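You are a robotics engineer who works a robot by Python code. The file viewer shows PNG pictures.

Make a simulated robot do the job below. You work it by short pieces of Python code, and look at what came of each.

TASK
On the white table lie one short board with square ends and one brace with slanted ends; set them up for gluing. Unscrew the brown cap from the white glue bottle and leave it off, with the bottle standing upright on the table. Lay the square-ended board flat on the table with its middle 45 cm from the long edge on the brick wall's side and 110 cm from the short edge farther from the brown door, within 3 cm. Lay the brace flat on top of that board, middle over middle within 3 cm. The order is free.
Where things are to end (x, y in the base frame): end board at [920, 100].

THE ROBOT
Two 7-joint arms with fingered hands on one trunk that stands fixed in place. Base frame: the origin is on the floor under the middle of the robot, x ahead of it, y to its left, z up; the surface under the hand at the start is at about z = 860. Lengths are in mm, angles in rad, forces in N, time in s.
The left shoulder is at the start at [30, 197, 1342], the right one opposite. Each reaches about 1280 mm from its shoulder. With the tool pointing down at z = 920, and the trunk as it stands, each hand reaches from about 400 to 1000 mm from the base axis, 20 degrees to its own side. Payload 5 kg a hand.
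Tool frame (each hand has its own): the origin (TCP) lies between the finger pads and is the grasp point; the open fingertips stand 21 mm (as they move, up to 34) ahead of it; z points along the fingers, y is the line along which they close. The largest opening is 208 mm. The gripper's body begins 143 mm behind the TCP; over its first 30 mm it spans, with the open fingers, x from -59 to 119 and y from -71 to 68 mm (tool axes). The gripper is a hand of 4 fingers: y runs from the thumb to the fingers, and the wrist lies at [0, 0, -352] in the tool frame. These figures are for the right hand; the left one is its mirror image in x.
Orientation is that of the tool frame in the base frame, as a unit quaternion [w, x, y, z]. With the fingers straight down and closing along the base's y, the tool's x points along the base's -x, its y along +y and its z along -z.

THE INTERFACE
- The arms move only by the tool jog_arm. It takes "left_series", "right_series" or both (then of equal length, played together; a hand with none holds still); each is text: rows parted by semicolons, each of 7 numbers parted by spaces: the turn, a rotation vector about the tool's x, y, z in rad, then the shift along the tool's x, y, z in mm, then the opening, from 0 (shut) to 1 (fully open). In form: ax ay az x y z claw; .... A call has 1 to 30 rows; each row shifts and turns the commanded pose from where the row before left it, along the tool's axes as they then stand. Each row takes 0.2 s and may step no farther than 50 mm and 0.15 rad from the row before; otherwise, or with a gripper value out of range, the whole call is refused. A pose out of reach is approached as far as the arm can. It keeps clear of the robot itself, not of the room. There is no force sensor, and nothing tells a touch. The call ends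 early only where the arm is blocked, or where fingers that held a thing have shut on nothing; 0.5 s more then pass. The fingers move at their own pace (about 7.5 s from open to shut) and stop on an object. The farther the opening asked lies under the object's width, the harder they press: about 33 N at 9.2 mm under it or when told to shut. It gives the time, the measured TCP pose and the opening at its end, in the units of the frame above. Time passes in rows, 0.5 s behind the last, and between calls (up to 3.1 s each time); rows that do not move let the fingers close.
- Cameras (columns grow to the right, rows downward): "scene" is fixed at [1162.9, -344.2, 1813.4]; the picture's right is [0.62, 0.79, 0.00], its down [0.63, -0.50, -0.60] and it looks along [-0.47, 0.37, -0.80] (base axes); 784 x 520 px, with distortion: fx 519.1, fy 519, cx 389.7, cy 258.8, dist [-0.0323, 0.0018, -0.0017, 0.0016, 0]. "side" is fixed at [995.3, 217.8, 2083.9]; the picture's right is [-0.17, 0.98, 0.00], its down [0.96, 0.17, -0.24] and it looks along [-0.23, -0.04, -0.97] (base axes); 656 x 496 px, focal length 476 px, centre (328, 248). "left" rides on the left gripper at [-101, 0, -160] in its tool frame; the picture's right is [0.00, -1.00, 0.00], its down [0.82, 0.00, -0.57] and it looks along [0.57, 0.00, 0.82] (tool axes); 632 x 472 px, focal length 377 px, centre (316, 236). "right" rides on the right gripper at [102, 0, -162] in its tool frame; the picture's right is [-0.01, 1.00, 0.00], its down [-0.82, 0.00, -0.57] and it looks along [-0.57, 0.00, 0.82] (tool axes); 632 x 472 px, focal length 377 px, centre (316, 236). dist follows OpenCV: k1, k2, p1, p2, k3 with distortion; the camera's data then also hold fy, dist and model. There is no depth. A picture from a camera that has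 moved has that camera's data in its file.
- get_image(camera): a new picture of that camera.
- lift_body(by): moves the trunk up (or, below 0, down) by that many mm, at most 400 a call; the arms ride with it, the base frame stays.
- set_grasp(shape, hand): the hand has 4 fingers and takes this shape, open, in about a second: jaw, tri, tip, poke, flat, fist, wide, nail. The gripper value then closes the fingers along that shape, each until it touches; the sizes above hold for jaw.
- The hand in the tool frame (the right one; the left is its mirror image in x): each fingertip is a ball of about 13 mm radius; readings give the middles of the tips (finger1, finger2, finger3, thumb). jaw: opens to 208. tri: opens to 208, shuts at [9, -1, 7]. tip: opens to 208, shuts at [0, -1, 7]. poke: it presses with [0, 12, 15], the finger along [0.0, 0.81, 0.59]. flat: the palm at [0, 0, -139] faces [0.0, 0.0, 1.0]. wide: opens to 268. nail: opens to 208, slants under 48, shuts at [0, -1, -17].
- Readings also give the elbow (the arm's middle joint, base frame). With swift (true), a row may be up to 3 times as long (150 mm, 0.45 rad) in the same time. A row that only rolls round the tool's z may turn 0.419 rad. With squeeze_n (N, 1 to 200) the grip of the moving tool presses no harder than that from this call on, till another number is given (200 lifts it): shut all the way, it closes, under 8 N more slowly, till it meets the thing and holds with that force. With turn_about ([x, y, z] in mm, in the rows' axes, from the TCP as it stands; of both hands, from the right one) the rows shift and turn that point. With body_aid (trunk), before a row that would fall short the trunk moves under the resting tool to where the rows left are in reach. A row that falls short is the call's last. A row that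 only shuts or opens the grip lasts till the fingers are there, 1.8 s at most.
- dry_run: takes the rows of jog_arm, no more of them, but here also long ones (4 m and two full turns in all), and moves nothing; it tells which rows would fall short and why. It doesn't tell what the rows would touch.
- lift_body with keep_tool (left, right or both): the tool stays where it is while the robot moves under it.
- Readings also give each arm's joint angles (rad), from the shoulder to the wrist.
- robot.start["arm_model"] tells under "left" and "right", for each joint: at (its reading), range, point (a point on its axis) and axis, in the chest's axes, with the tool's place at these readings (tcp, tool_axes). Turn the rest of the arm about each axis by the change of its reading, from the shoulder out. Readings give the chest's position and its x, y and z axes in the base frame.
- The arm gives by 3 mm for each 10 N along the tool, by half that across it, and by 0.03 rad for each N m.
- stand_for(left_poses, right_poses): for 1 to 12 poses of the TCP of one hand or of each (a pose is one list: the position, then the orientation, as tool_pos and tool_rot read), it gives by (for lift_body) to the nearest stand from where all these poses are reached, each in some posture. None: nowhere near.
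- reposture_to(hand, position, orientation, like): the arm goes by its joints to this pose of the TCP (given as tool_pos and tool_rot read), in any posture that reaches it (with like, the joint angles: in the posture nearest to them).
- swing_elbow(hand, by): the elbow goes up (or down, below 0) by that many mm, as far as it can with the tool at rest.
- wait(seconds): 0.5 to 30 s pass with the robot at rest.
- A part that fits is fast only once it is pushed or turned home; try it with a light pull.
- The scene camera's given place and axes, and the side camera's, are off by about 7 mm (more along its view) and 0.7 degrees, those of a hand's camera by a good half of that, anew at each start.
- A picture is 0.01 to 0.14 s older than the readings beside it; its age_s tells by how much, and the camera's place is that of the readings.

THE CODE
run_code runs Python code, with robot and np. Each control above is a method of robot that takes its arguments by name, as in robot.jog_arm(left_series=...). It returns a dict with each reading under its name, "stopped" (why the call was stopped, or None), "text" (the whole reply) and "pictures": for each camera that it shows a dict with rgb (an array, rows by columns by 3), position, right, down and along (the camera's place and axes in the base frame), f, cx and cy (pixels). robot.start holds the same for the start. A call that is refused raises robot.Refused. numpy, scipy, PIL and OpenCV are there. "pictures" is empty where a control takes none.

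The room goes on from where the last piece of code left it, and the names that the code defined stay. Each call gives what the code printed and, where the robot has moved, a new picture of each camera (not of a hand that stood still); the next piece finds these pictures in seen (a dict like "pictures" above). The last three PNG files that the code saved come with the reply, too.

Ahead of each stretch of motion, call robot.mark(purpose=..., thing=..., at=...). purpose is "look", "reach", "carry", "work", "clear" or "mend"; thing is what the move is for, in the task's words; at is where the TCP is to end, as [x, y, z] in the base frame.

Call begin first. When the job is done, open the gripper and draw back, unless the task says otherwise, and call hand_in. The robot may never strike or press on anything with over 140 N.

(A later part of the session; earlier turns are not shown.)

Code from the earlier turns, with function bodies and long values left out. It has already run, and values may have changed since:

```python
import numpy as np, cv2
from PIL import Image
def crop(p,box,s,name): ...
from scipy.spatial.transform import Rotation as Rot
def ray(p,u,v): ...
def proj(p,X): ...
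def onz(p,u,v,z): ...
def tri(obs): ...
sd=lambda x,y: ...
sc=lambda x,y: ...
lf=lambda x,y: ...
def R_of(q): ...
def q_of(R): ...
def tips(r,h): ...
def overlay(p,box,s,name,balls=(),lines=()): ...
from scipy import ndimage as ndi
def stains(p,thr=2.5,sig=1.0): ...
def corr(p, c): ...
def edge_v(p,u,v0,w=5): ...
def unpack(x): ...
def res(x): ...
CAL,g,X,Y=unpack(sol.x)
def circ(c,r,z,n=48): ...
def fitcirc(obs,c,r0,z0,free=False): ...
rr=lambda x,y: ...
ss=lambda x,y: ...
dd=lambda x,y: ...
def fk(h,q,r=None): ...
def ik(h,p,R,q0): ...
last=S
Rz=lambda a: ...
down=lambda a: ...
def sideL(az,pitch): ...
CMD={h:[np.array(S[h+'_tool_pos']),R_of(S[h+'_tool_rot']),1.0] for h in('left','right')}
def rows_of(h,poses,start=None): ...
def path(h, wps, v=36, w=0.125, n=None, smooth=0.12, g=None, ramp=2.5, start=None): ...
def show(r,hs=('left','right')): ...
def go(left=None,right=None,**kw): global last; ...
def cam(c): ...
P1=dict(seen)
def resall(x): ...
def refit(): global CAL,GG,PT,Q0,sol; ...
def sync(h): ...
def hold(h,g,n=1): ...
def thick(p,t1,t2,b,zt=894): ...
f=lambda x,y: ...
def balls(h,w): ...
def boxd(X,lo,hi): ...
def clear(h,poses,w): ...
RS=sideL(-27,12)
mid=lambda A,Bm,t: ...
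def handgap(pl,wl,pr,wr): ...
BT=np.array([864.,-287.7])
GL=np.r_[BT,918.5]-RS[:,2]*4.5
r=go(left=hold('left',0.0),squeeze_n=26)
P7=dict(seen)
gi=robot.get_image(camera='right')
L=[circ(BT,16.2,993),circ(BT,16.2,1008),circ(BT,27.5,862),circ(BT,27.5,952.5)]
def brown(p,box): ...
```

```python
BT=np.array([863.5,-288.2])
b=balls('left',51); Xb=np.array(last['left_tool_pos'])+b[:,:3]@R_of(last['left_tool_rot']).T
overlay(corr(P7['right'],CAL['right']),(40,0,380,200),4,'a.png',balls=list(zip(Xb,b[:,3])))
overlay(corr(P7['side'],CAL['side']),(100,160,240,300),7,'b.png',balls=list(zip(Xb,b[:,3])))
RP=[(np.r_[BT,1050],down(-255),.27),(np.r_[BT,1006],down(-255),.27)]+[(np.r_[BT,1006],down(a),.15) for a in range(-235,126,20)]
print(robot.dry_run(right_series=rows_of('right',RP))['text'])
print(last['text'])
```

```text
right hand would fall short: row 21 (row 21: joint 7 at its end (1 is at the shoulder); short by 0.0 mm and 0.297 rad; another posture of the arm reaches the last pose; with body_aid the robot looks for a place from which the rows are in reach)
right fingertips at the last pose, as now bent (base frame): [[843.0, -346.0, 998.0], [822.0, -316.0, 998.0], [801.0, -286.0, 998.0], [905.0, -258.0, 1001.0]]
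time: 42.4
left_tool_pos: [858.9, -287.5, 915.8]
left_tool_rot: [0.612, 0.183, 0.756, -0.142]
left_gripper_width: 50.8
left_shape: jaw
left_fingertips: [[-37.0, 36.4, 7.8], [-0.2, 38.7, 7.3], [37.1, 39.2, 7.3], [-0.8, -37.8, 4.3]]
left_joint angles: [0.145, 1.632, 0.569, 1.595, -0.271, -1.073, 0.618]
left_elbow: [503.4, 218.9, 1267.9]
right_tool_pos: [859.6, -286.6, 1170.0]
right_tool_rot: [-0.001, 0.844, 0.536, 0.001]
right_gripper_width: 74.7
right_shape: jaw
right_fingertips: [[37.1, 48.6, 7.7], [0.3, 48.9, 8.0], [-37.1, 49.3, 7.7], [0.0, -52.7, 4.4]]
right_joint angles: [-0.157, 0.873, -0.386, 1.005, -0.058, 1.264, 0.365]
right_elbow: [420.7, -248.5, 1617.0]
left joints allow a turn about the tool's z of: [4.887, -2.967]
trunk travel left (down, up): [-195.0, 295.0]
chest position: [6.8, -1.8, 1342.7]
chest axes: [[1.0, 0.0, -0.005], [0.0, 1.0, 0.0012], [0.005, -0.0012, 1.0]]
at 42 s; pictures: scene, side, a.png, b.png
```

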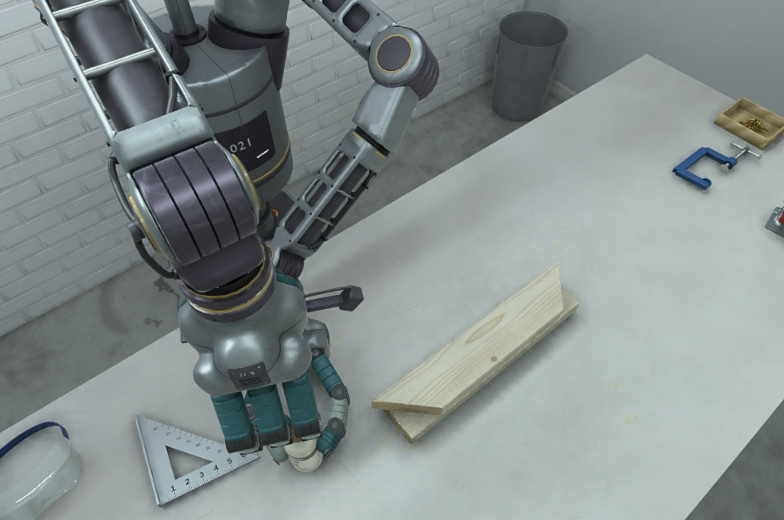

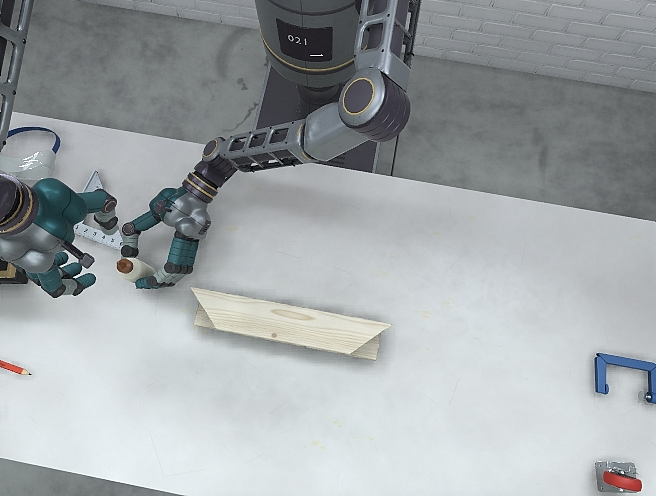

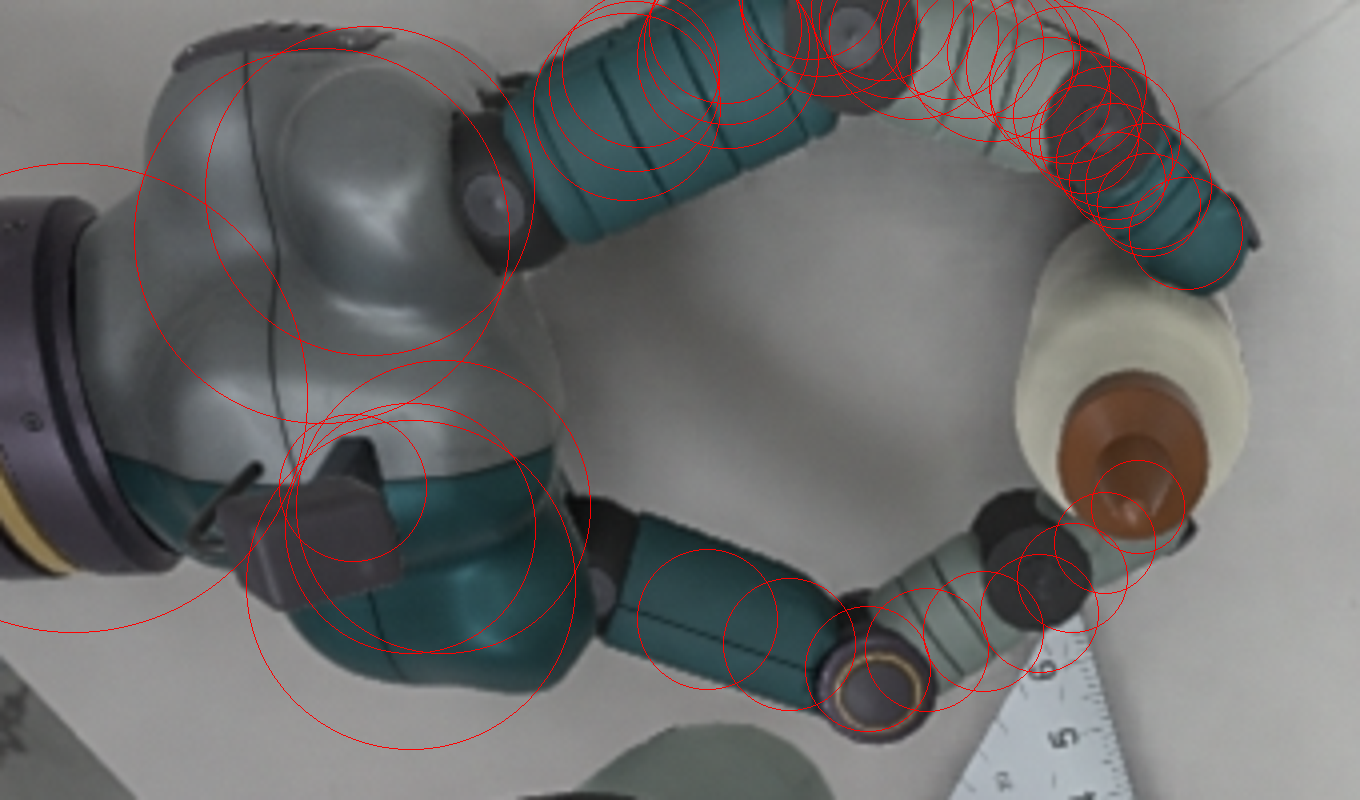

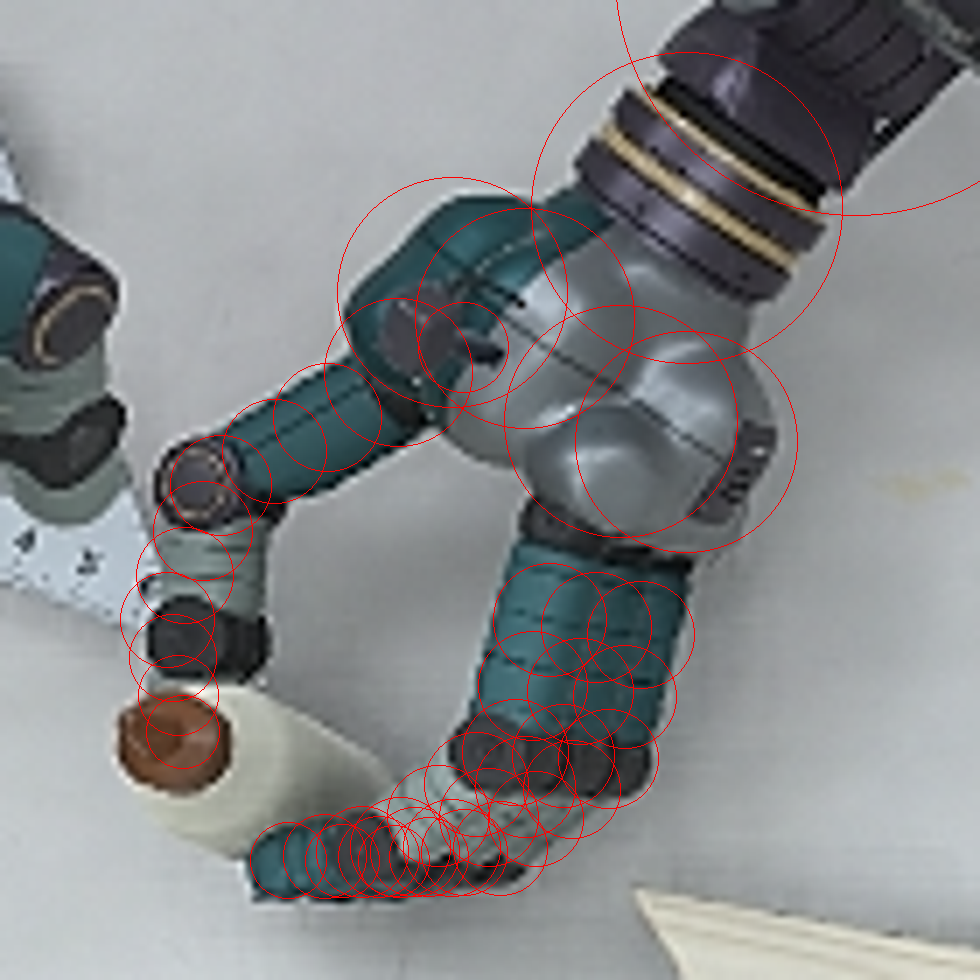

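```python
CMD['right'][0]=np.array([859.5,-286.0,1170.1]); CMD['right'][1]=Rot.from_rotvec(np.radians([.1,-.06,0])).as_matrix()@down(-115.15)
robot.mark(purpose='reach',thing='brown cap',at=[863.5,-288.2,1006.5])
pa=path('right',[(np.r_[BT,1040],down(-260))],v=20,w=.14,g=.26); print(len(pa))
r=go(right=pa)
P8=dict(seen)
L=[circ(BT,16.2,993),circ(BT,16.2,1008)]
Bt=[(t,13) for t in tips(r,'right')]
overlay(cam('right'),(200,90,440,330),4,'a.png',lines=L,balls=Bt)
print(r['text'][-420:])
```

```text
21
t 47.7 stopped None chest [6.9, -1.2, 1342.4]
left [858.9, -286.9, 915.9] err [-1.18 -0.5  -3.54] rot err deg [0.49 0.07 0.15] w 50.7
   tips [[-37.0, 36.4, 7.8], [0.4, 37.9, 8.2], [37.1, 39.2, 7.3], [0.0, -38.6, 5.2]] q [0.145, 1.63, 0.569, 1.597, -0.267, -1.073, 0.616] elbow [502.2, 215.4, 1266.9]
right [863.2, -287.2, 1041.5] err [-0.3  1.   1.5] rot err deg [-0.04  0.48 -0.02] w 54.1
   tips [[36.9, 40.0, 8.9], [0.1, 40.3, 8.6], [-36.7, 40.2, 8.6], [-0.4, -42.0, 4.5]] q [-0.314, 1.115, -0.876, 1.075, 0.461, 1.129, 2.621] elbow [460.6, -160.9, 1549.9]
gertips: [[36.9, 40.0, 8.9], [0.1, 40.3, 8.6], [-36.7, 40.2, 8.6], [-0.4, -42.0, 4.5]]
right_joint angles: [-0.314, 1.115, -0.876, 1.075, 0.461, 1.129, 2.621]
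right_elbow: [460.6, -160.9, 1549.9]
right joints allow a turn about the tool's z of: [0.524, -6.283]
trunk travel left (down, up): [-195.0, 295.0]
chest position: [6.9, -1.2, 1342.4]
chest axes: [[1.0, 0.0, -0.0051], [0.0, 1.0, 0.0008], [0.0051, -0.0008, 1.0]]
at 48 s; pictures: scene, right, side, a.png
```

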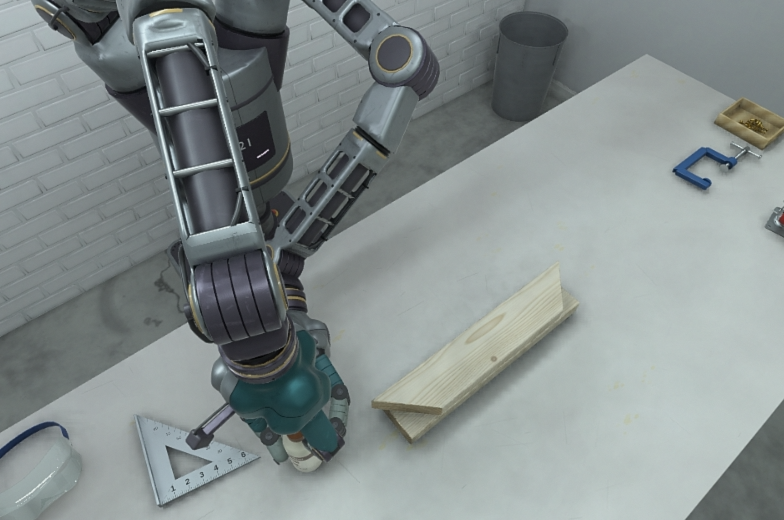

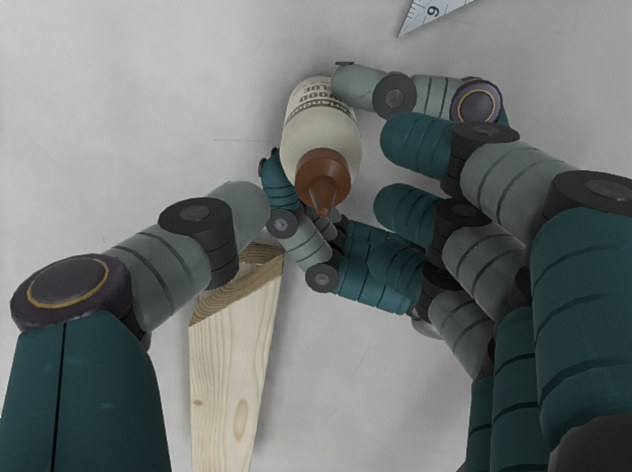

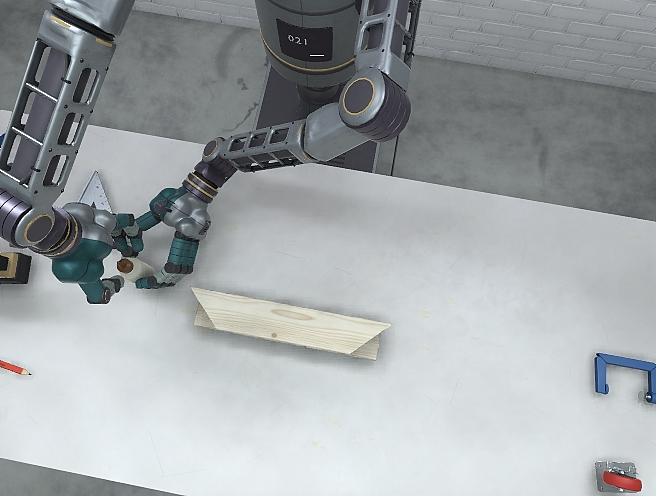

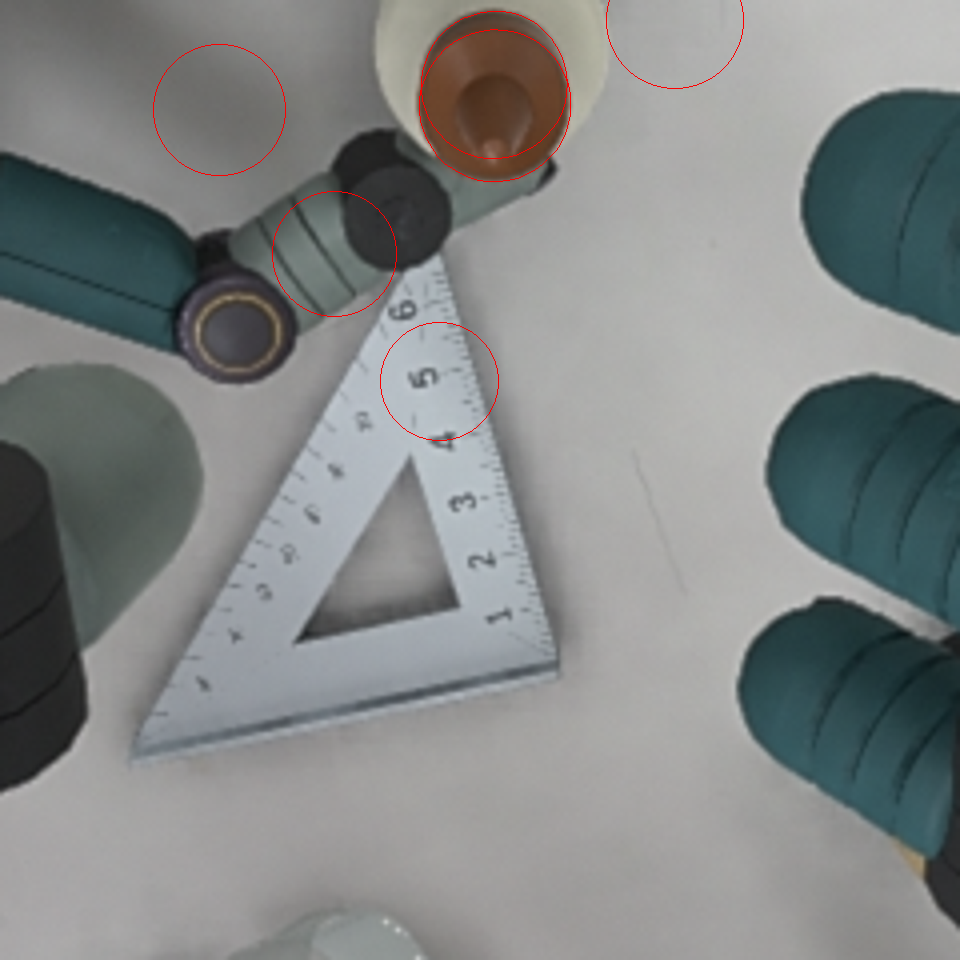

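```python
def pic(c): return robot.get_image(camera=c)['pictures'][c]
P8=dict(seen); P8['left']=pic('left')
overlay(corr(P8['right'],CAL['right']),(200,90,440,330),4,'a.png',lines=L,balls=Bt+[(np.r_[BT,1037],2.5)])
overlay(corr(P8['left'],CAL['left']),(100,0,520,200),3,'b.png',lines=L,balls=Bt)
```

```text
at 48 s; pictures: a.png, b.png
```

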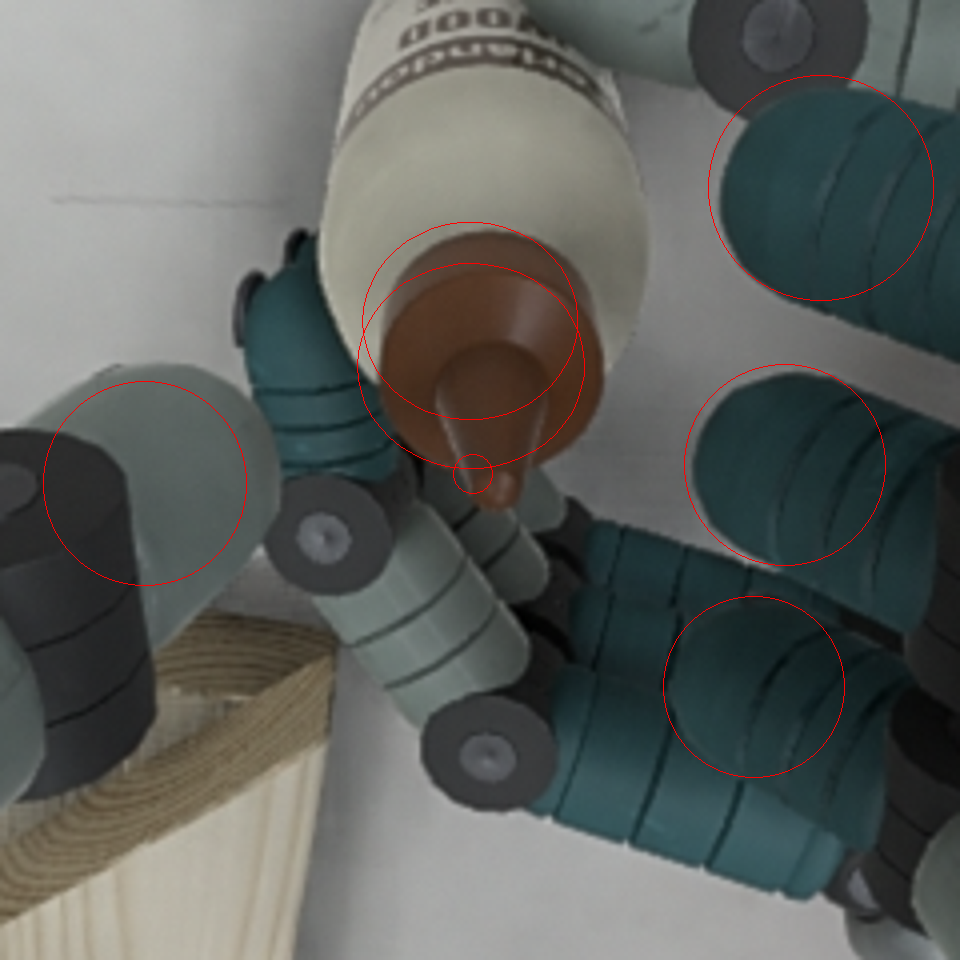

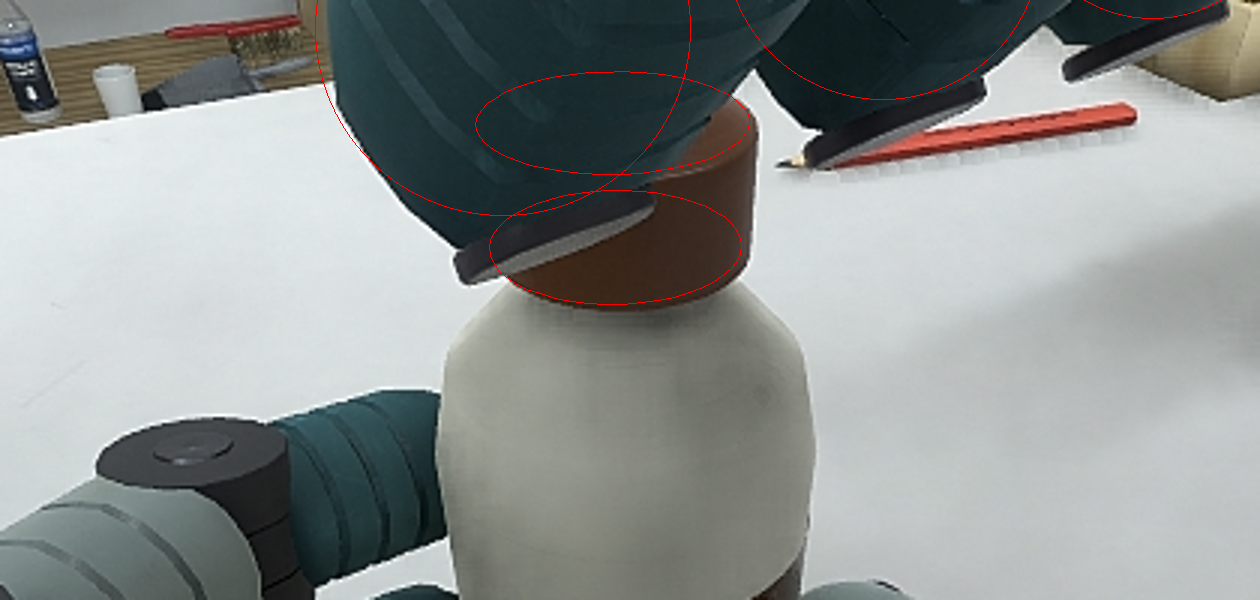

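```python
CT=BT+[-1.0,-0.3]
pa=path('right',[(np.r_[CT,1005.8],down(-260))],v=10,ramp=2,g=.22)
r=go(right=pa+[(pa[-1][0],pa[-1][1],0.0)])
P9={c:pic(c) for c in('left','right')}
crop(P9['left'],(0,0,632,472),2,'a.png'); crop(P9['right'],(200,90,440,330),4,'b.png')
```

```text
t 51.9 stopped None chest [6.8, -1.3, 1342.5]
left [857.9, -287.5, 917.6] err [-2.18 -1.1  -1.84] rot err deg [ 0.57 -0.62  0.03] w 51.0
   tips [[-37.7, 35.8, 6.5], [0.4, 37.9, 8.2], [37.1, 39.2, 7.3], [0.0, -38.6, 5.2]] q [0.143, 1.632, 0.565, 1.599, -0.276, -1.08, 0.614] elbow [503.7, 214.3, 1266.1]
right [861.5, -285.5, 1007.0] err [-1.   3.   1.2] rot err deg [0.07 0.09 0.07] w 14.5
   tips [[36.9, -5.0, 1.9], [0.0, 32.4, 9.4], [-37.4, -4.4, 2.5], [-0.5, -22.9, 4.2]] q [-0.3, 1.141, -0.859, 1.096, 0.475, 1.077, 2.611] elbow [465.4, -160.9, 1540.2]
at 52 s; pictures: scene, right, side, a.png, b.png
```

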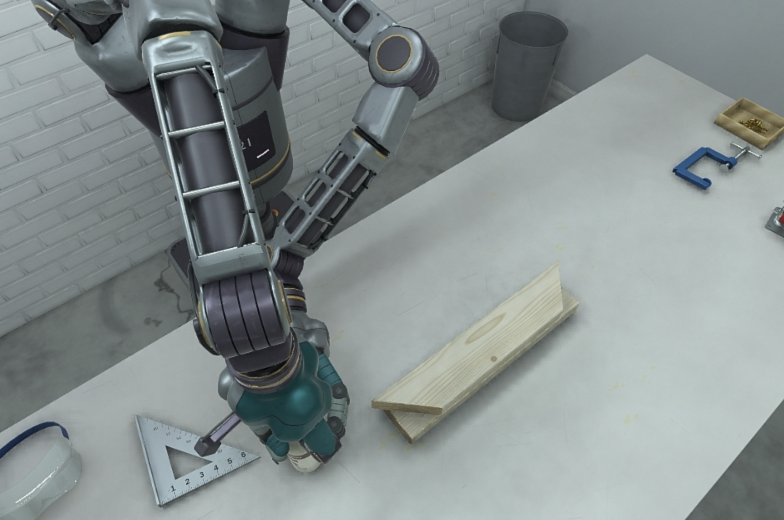

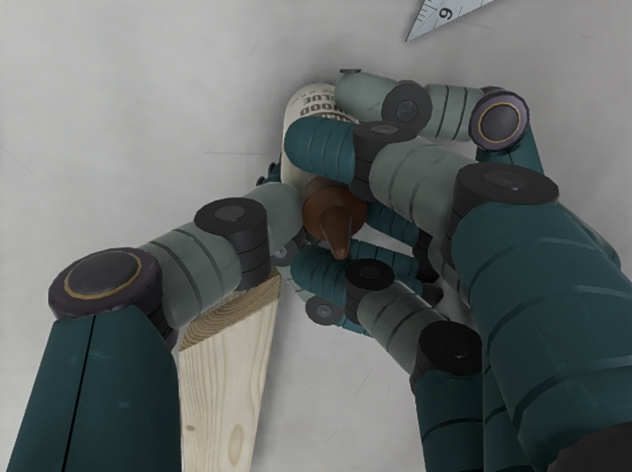

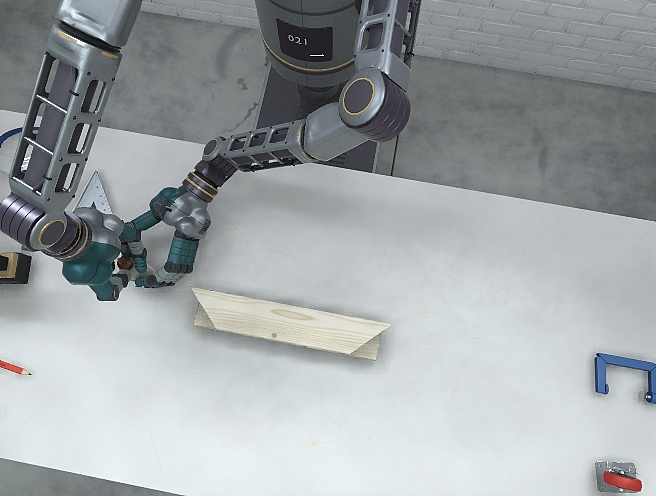

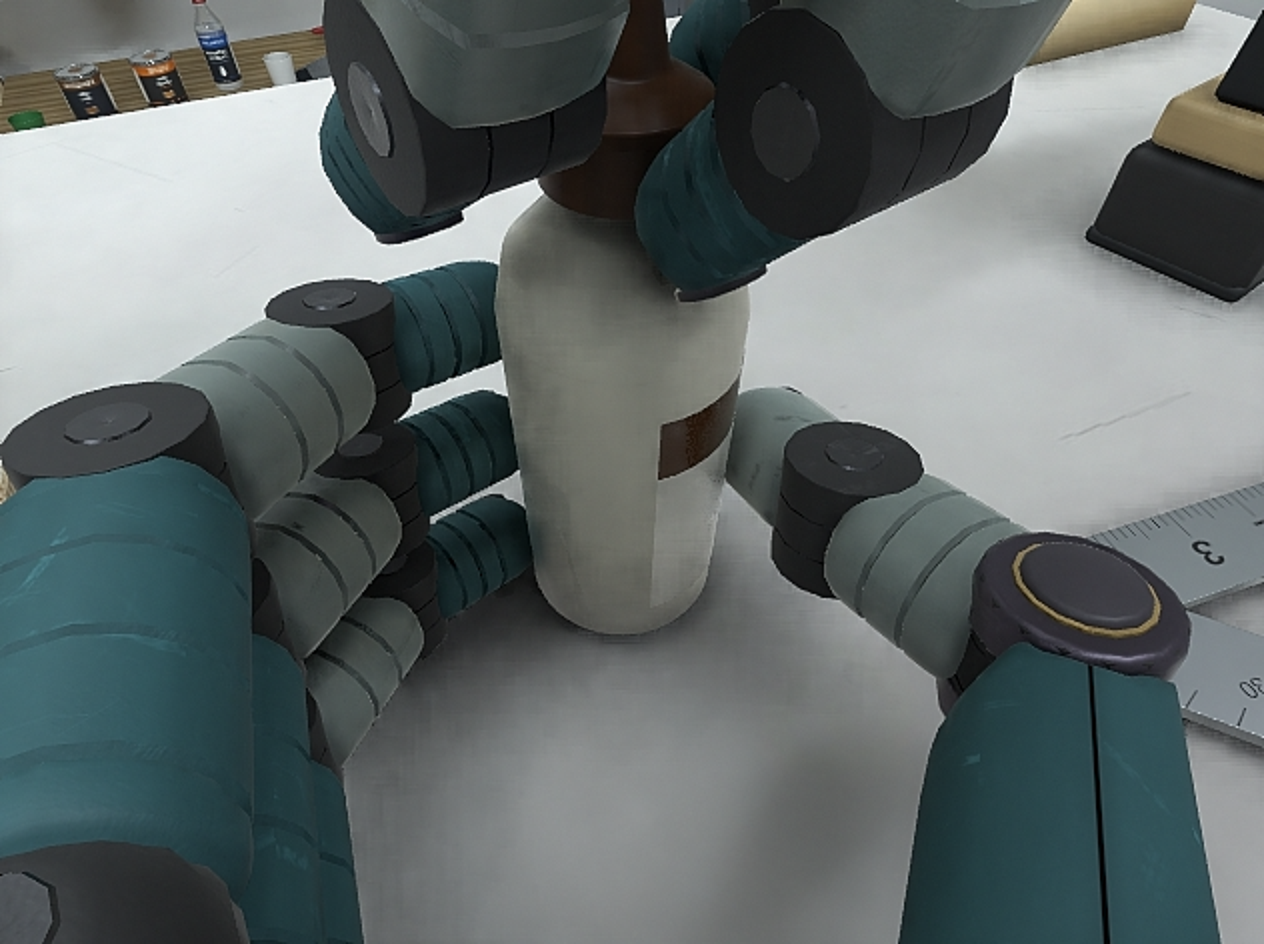

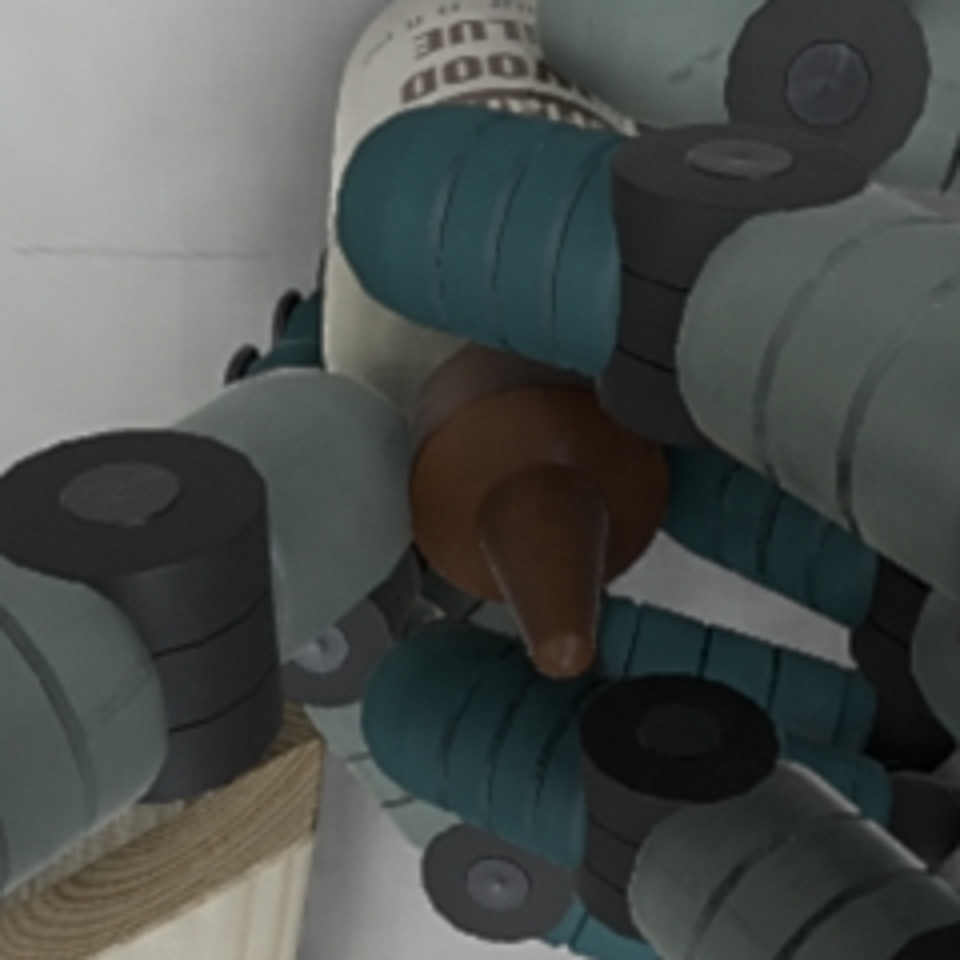

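```python
def intool(r,h,X): return (X-np.array(r[h+'_tool_pos']))@R_of(r[h+'_tool_rot'])
pr=corr(P9['right'],CAL['right'])
for nm,(u,v),z in(('rim',(541,500),1008),('tip',(562,655),1037)):
    X=onz(pr,200+u/4,90+v/4,z); print(nm,X,intool(last,'right',X))
pr8=corr(P8['right'],CAL['right'])
print(onz(pr8,200+492/4,90+372/4,1008),onz(pr8,200+497/4,90+490/4,1037))
L=[circ(BT,16.2,993),circ(BT,16.2,1008),circ(BT,27.5,862),circ(BT,28,952.5)]
overlay(corr(P9['left'],CAL['left']),(220,0,400,330),3.5,'a.png',lines=L)
print(tips(last,'right'))
```

```text
rim [ 855.47 -286.91 1008.  ] [ 0.33  6.19 -0.99]
tip [ 853.89 -285.12 1037.  ] [ -1.75   7.46 -29.99]
[ 860.5  -288.44 1008.  ] [ 860.03 -286.42 1037.  ]
[[ 872.87 -320.96 1005.04]
 [ 829.58 -291.15  997.64]
 [ 859.29 -247.9  1004.55]
 [ 883.95 -281.   1002.77]]
at 52 s; pictures: a.png
```

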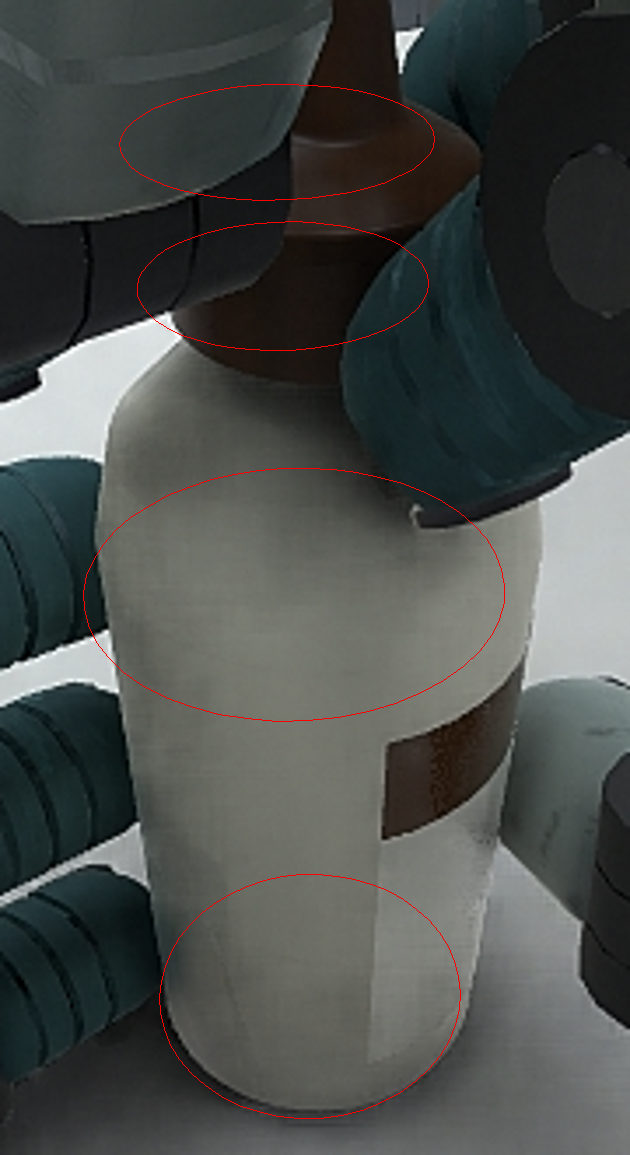

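```python
OFF=np.array([0,6.3,0])
def turn(a0,a1,z0,z1,blend=0,step=8.2,ramp=2):
    n=int(np.ceil(abs(a1-a0)/step+ramp)); tt=(np.arange(n*20)+.5)/20
    s=np.cumsum(np.minimum(1,np.minimum(tt,n-tt)/ramp)); s=s[19::20]/s[-1]; out=[]
    for i,x in enumerate(s):
        R=down(a0+(a1-a0)*x); k=min(1,(i+1)/blend) if blend else 1
        out.append((np.r_[CT,z0+(z1-z0)*x]-R@OFF*k,R,CMD['right'][2]))
    return out
robot.mark(purpose='work',thing='brown cap',at=[868,-287,1009])
r=go(right=turn(-260,-130,1005.8,1007,blend=2))
P10={c:pic(c) for c in('left','right')}
crop(P10['left'],(0,0,632,472),2,'a.png'); crop(P10['right'],(200,90,440,330),4,'b.png')
```

```text
t 56.1 stopped None chest [6.9, -1.7, 1342.5]
left [860.1, -286.8, 917.6] err [ 0.02 -0.4  -1.84] rot err deg [0.29 0.28 0.1 ] w 50.1
   tips [[-36.5, 36.2, 7.9], [0.2, 37.1, 7.9], [37.0, 38.3, 8.3], [0.9, -40.5, 6.0]] q [0.147, 1.628, 0.571, 1.599, -0.267, -1.068, 0.62] elbow [504.1, 217.9, 1269.4]
right [856.9, -283.2, 1010.1] err [-0.77  1.25  3.1 ] rot err deg [-0.05  0.1   0.16] w 9.5
   tips [[37.4, -4.9, 4.1], [-0.3, 31.2, 9.0], [-37.3, -4.5, 3.1], [0.2, -24.5, 4.5]] q [-0.11, 1.002, -0.391, 1.124, -0.026, 1.011, 0.609] elbow [454.2, -244.4, 1563.2]
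at 56 s; pictures: scene, right, left, side, a.png, b.png
```

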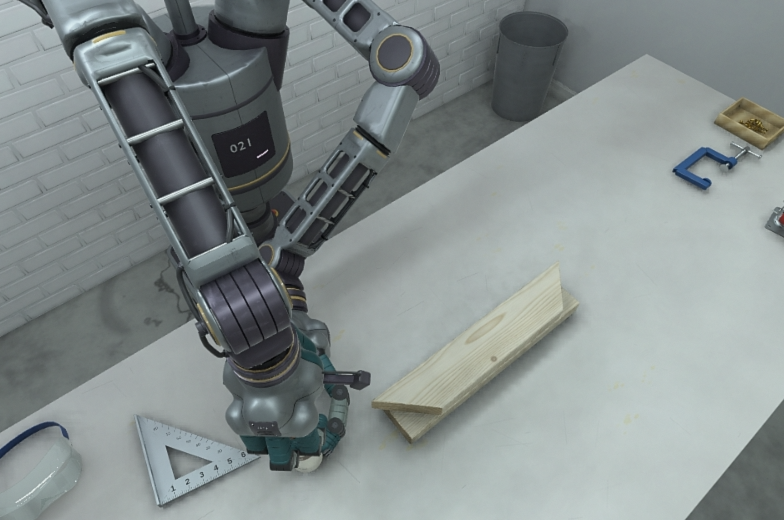

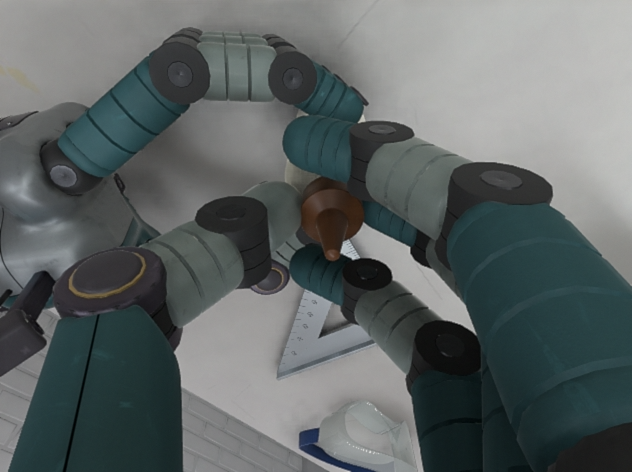

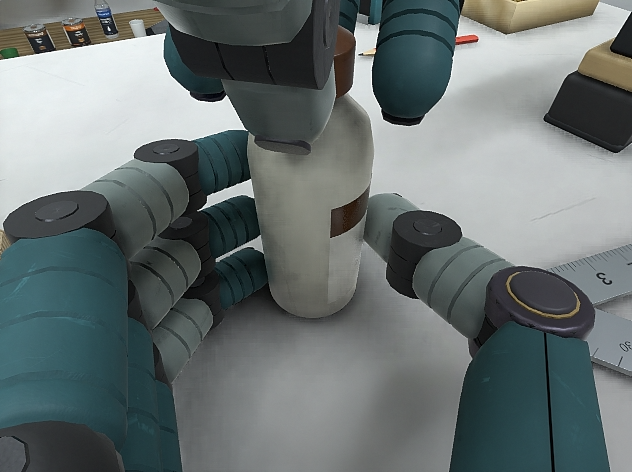

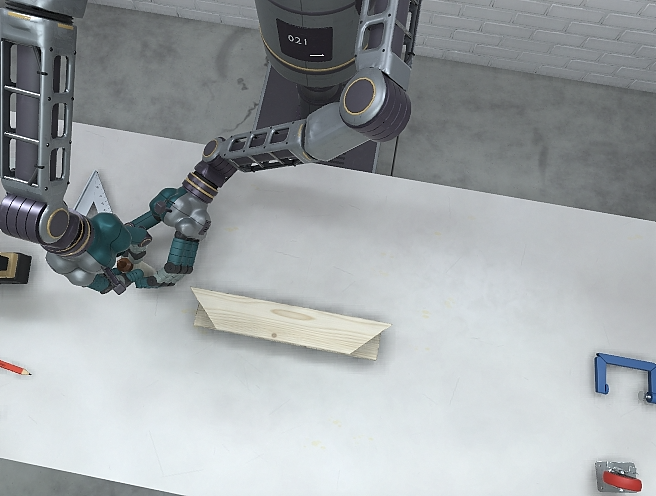

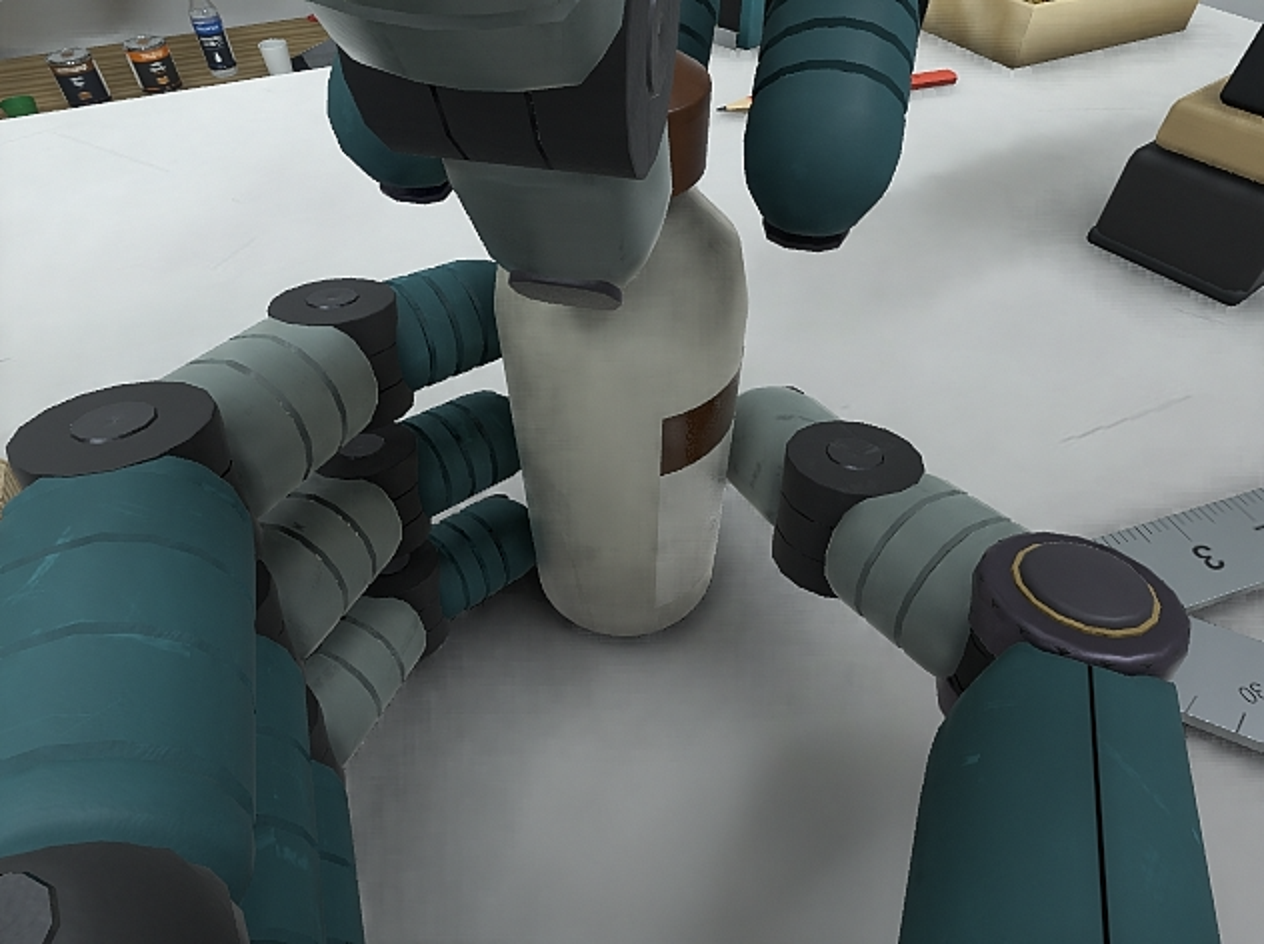

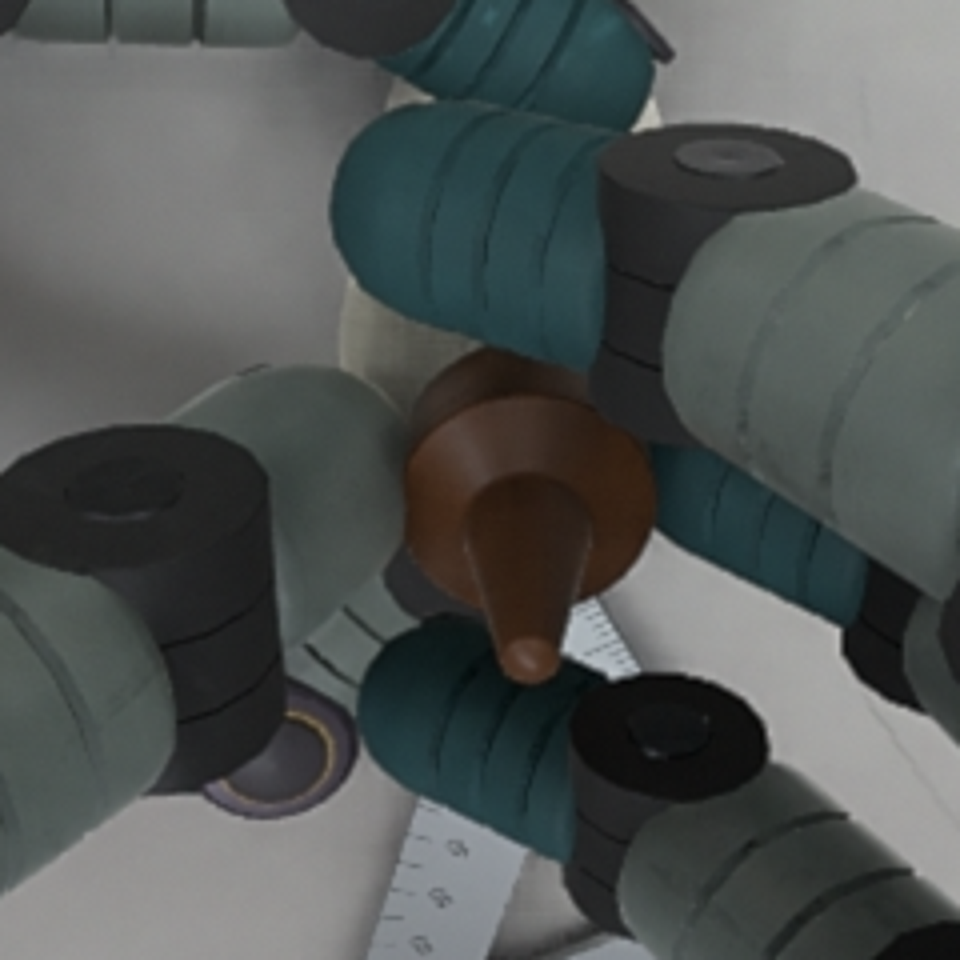

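```python
OFF=np.array([0,5.3,0])
pa=turn(-130,100,1007,1008.5,step=8.3); print(len(pa))
d=robot.dry_run(right_series=rows_of('right',pa))['text']; print(d)
assert 'every row' in d
r=go(right=pa)
P11={c:pic(c) for c in('left','right')}
crop(P11['left'],(0,0,632,472),2,'a.png'); crop(P11['right'],(200,90,440,330),4,'b.png')
print(r['text'][-300:])
```

```text
30
every row is in reach
right fingertips at the last pose, as now bent (base frame): [[879.0, -321.0, 1008.0], [837.0, -291.0, 1003.0], [866.0, -248.0, 1008.0], [891.0, -281.0, 1007.0]]
t 62.5 stopped None chest [6.8, -3.4, 1340.2]
left [860.5, -287.1, 917.4] err [ 0.42 -0.7  -2.04] rot err deg [0.29 0.28 0.1 ] w 50.1
   tips [[-36.5, 36.2, 7.9], [0.5, 37.4, 8.3], [37.0, 38.3, 8.3], [0.9, -40.5, 6.0]] q [0.147, 1.627, 0.571, 1.6, -0.267, -1.066, 0.62] elbow [504.1, 217.9, 1269.4]
right [866.4, -285.7, 1009.9] err [-1.32  1.88  1.4 ] rot err deg [0.   0.   0.14] w 9.4
   tips [[37.1, -9.4, 1.2], [0.1, 32.2, 8.7], [-36.9, -8.7, 1.9], [0.2, -23.0, 5.2]] q [0.337, 1.049, 0.527, 1.072, -0.871, 1.22, -3.005] elbow [446.5, -385.2, 1494.2]
.527, 1.072, -0.871, 1.22, -3.005]
right_elbow: [446.5, -385.2, 1494.2]
right joints allow a turn about the tool's z of: [6.283, 0.0]
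trunk travel left (down, up): [-195.0, 295.0]
chest position: [6.8, -3.4, 1340.2]
chest axes: [[1.0, 0.0002, -0.0051], [-0.0002, 1.0, 0.0018], [0.0051, -0.0018, 1.0]]
at 62 s; pictures: scene, right, side, a.png, b.png
```

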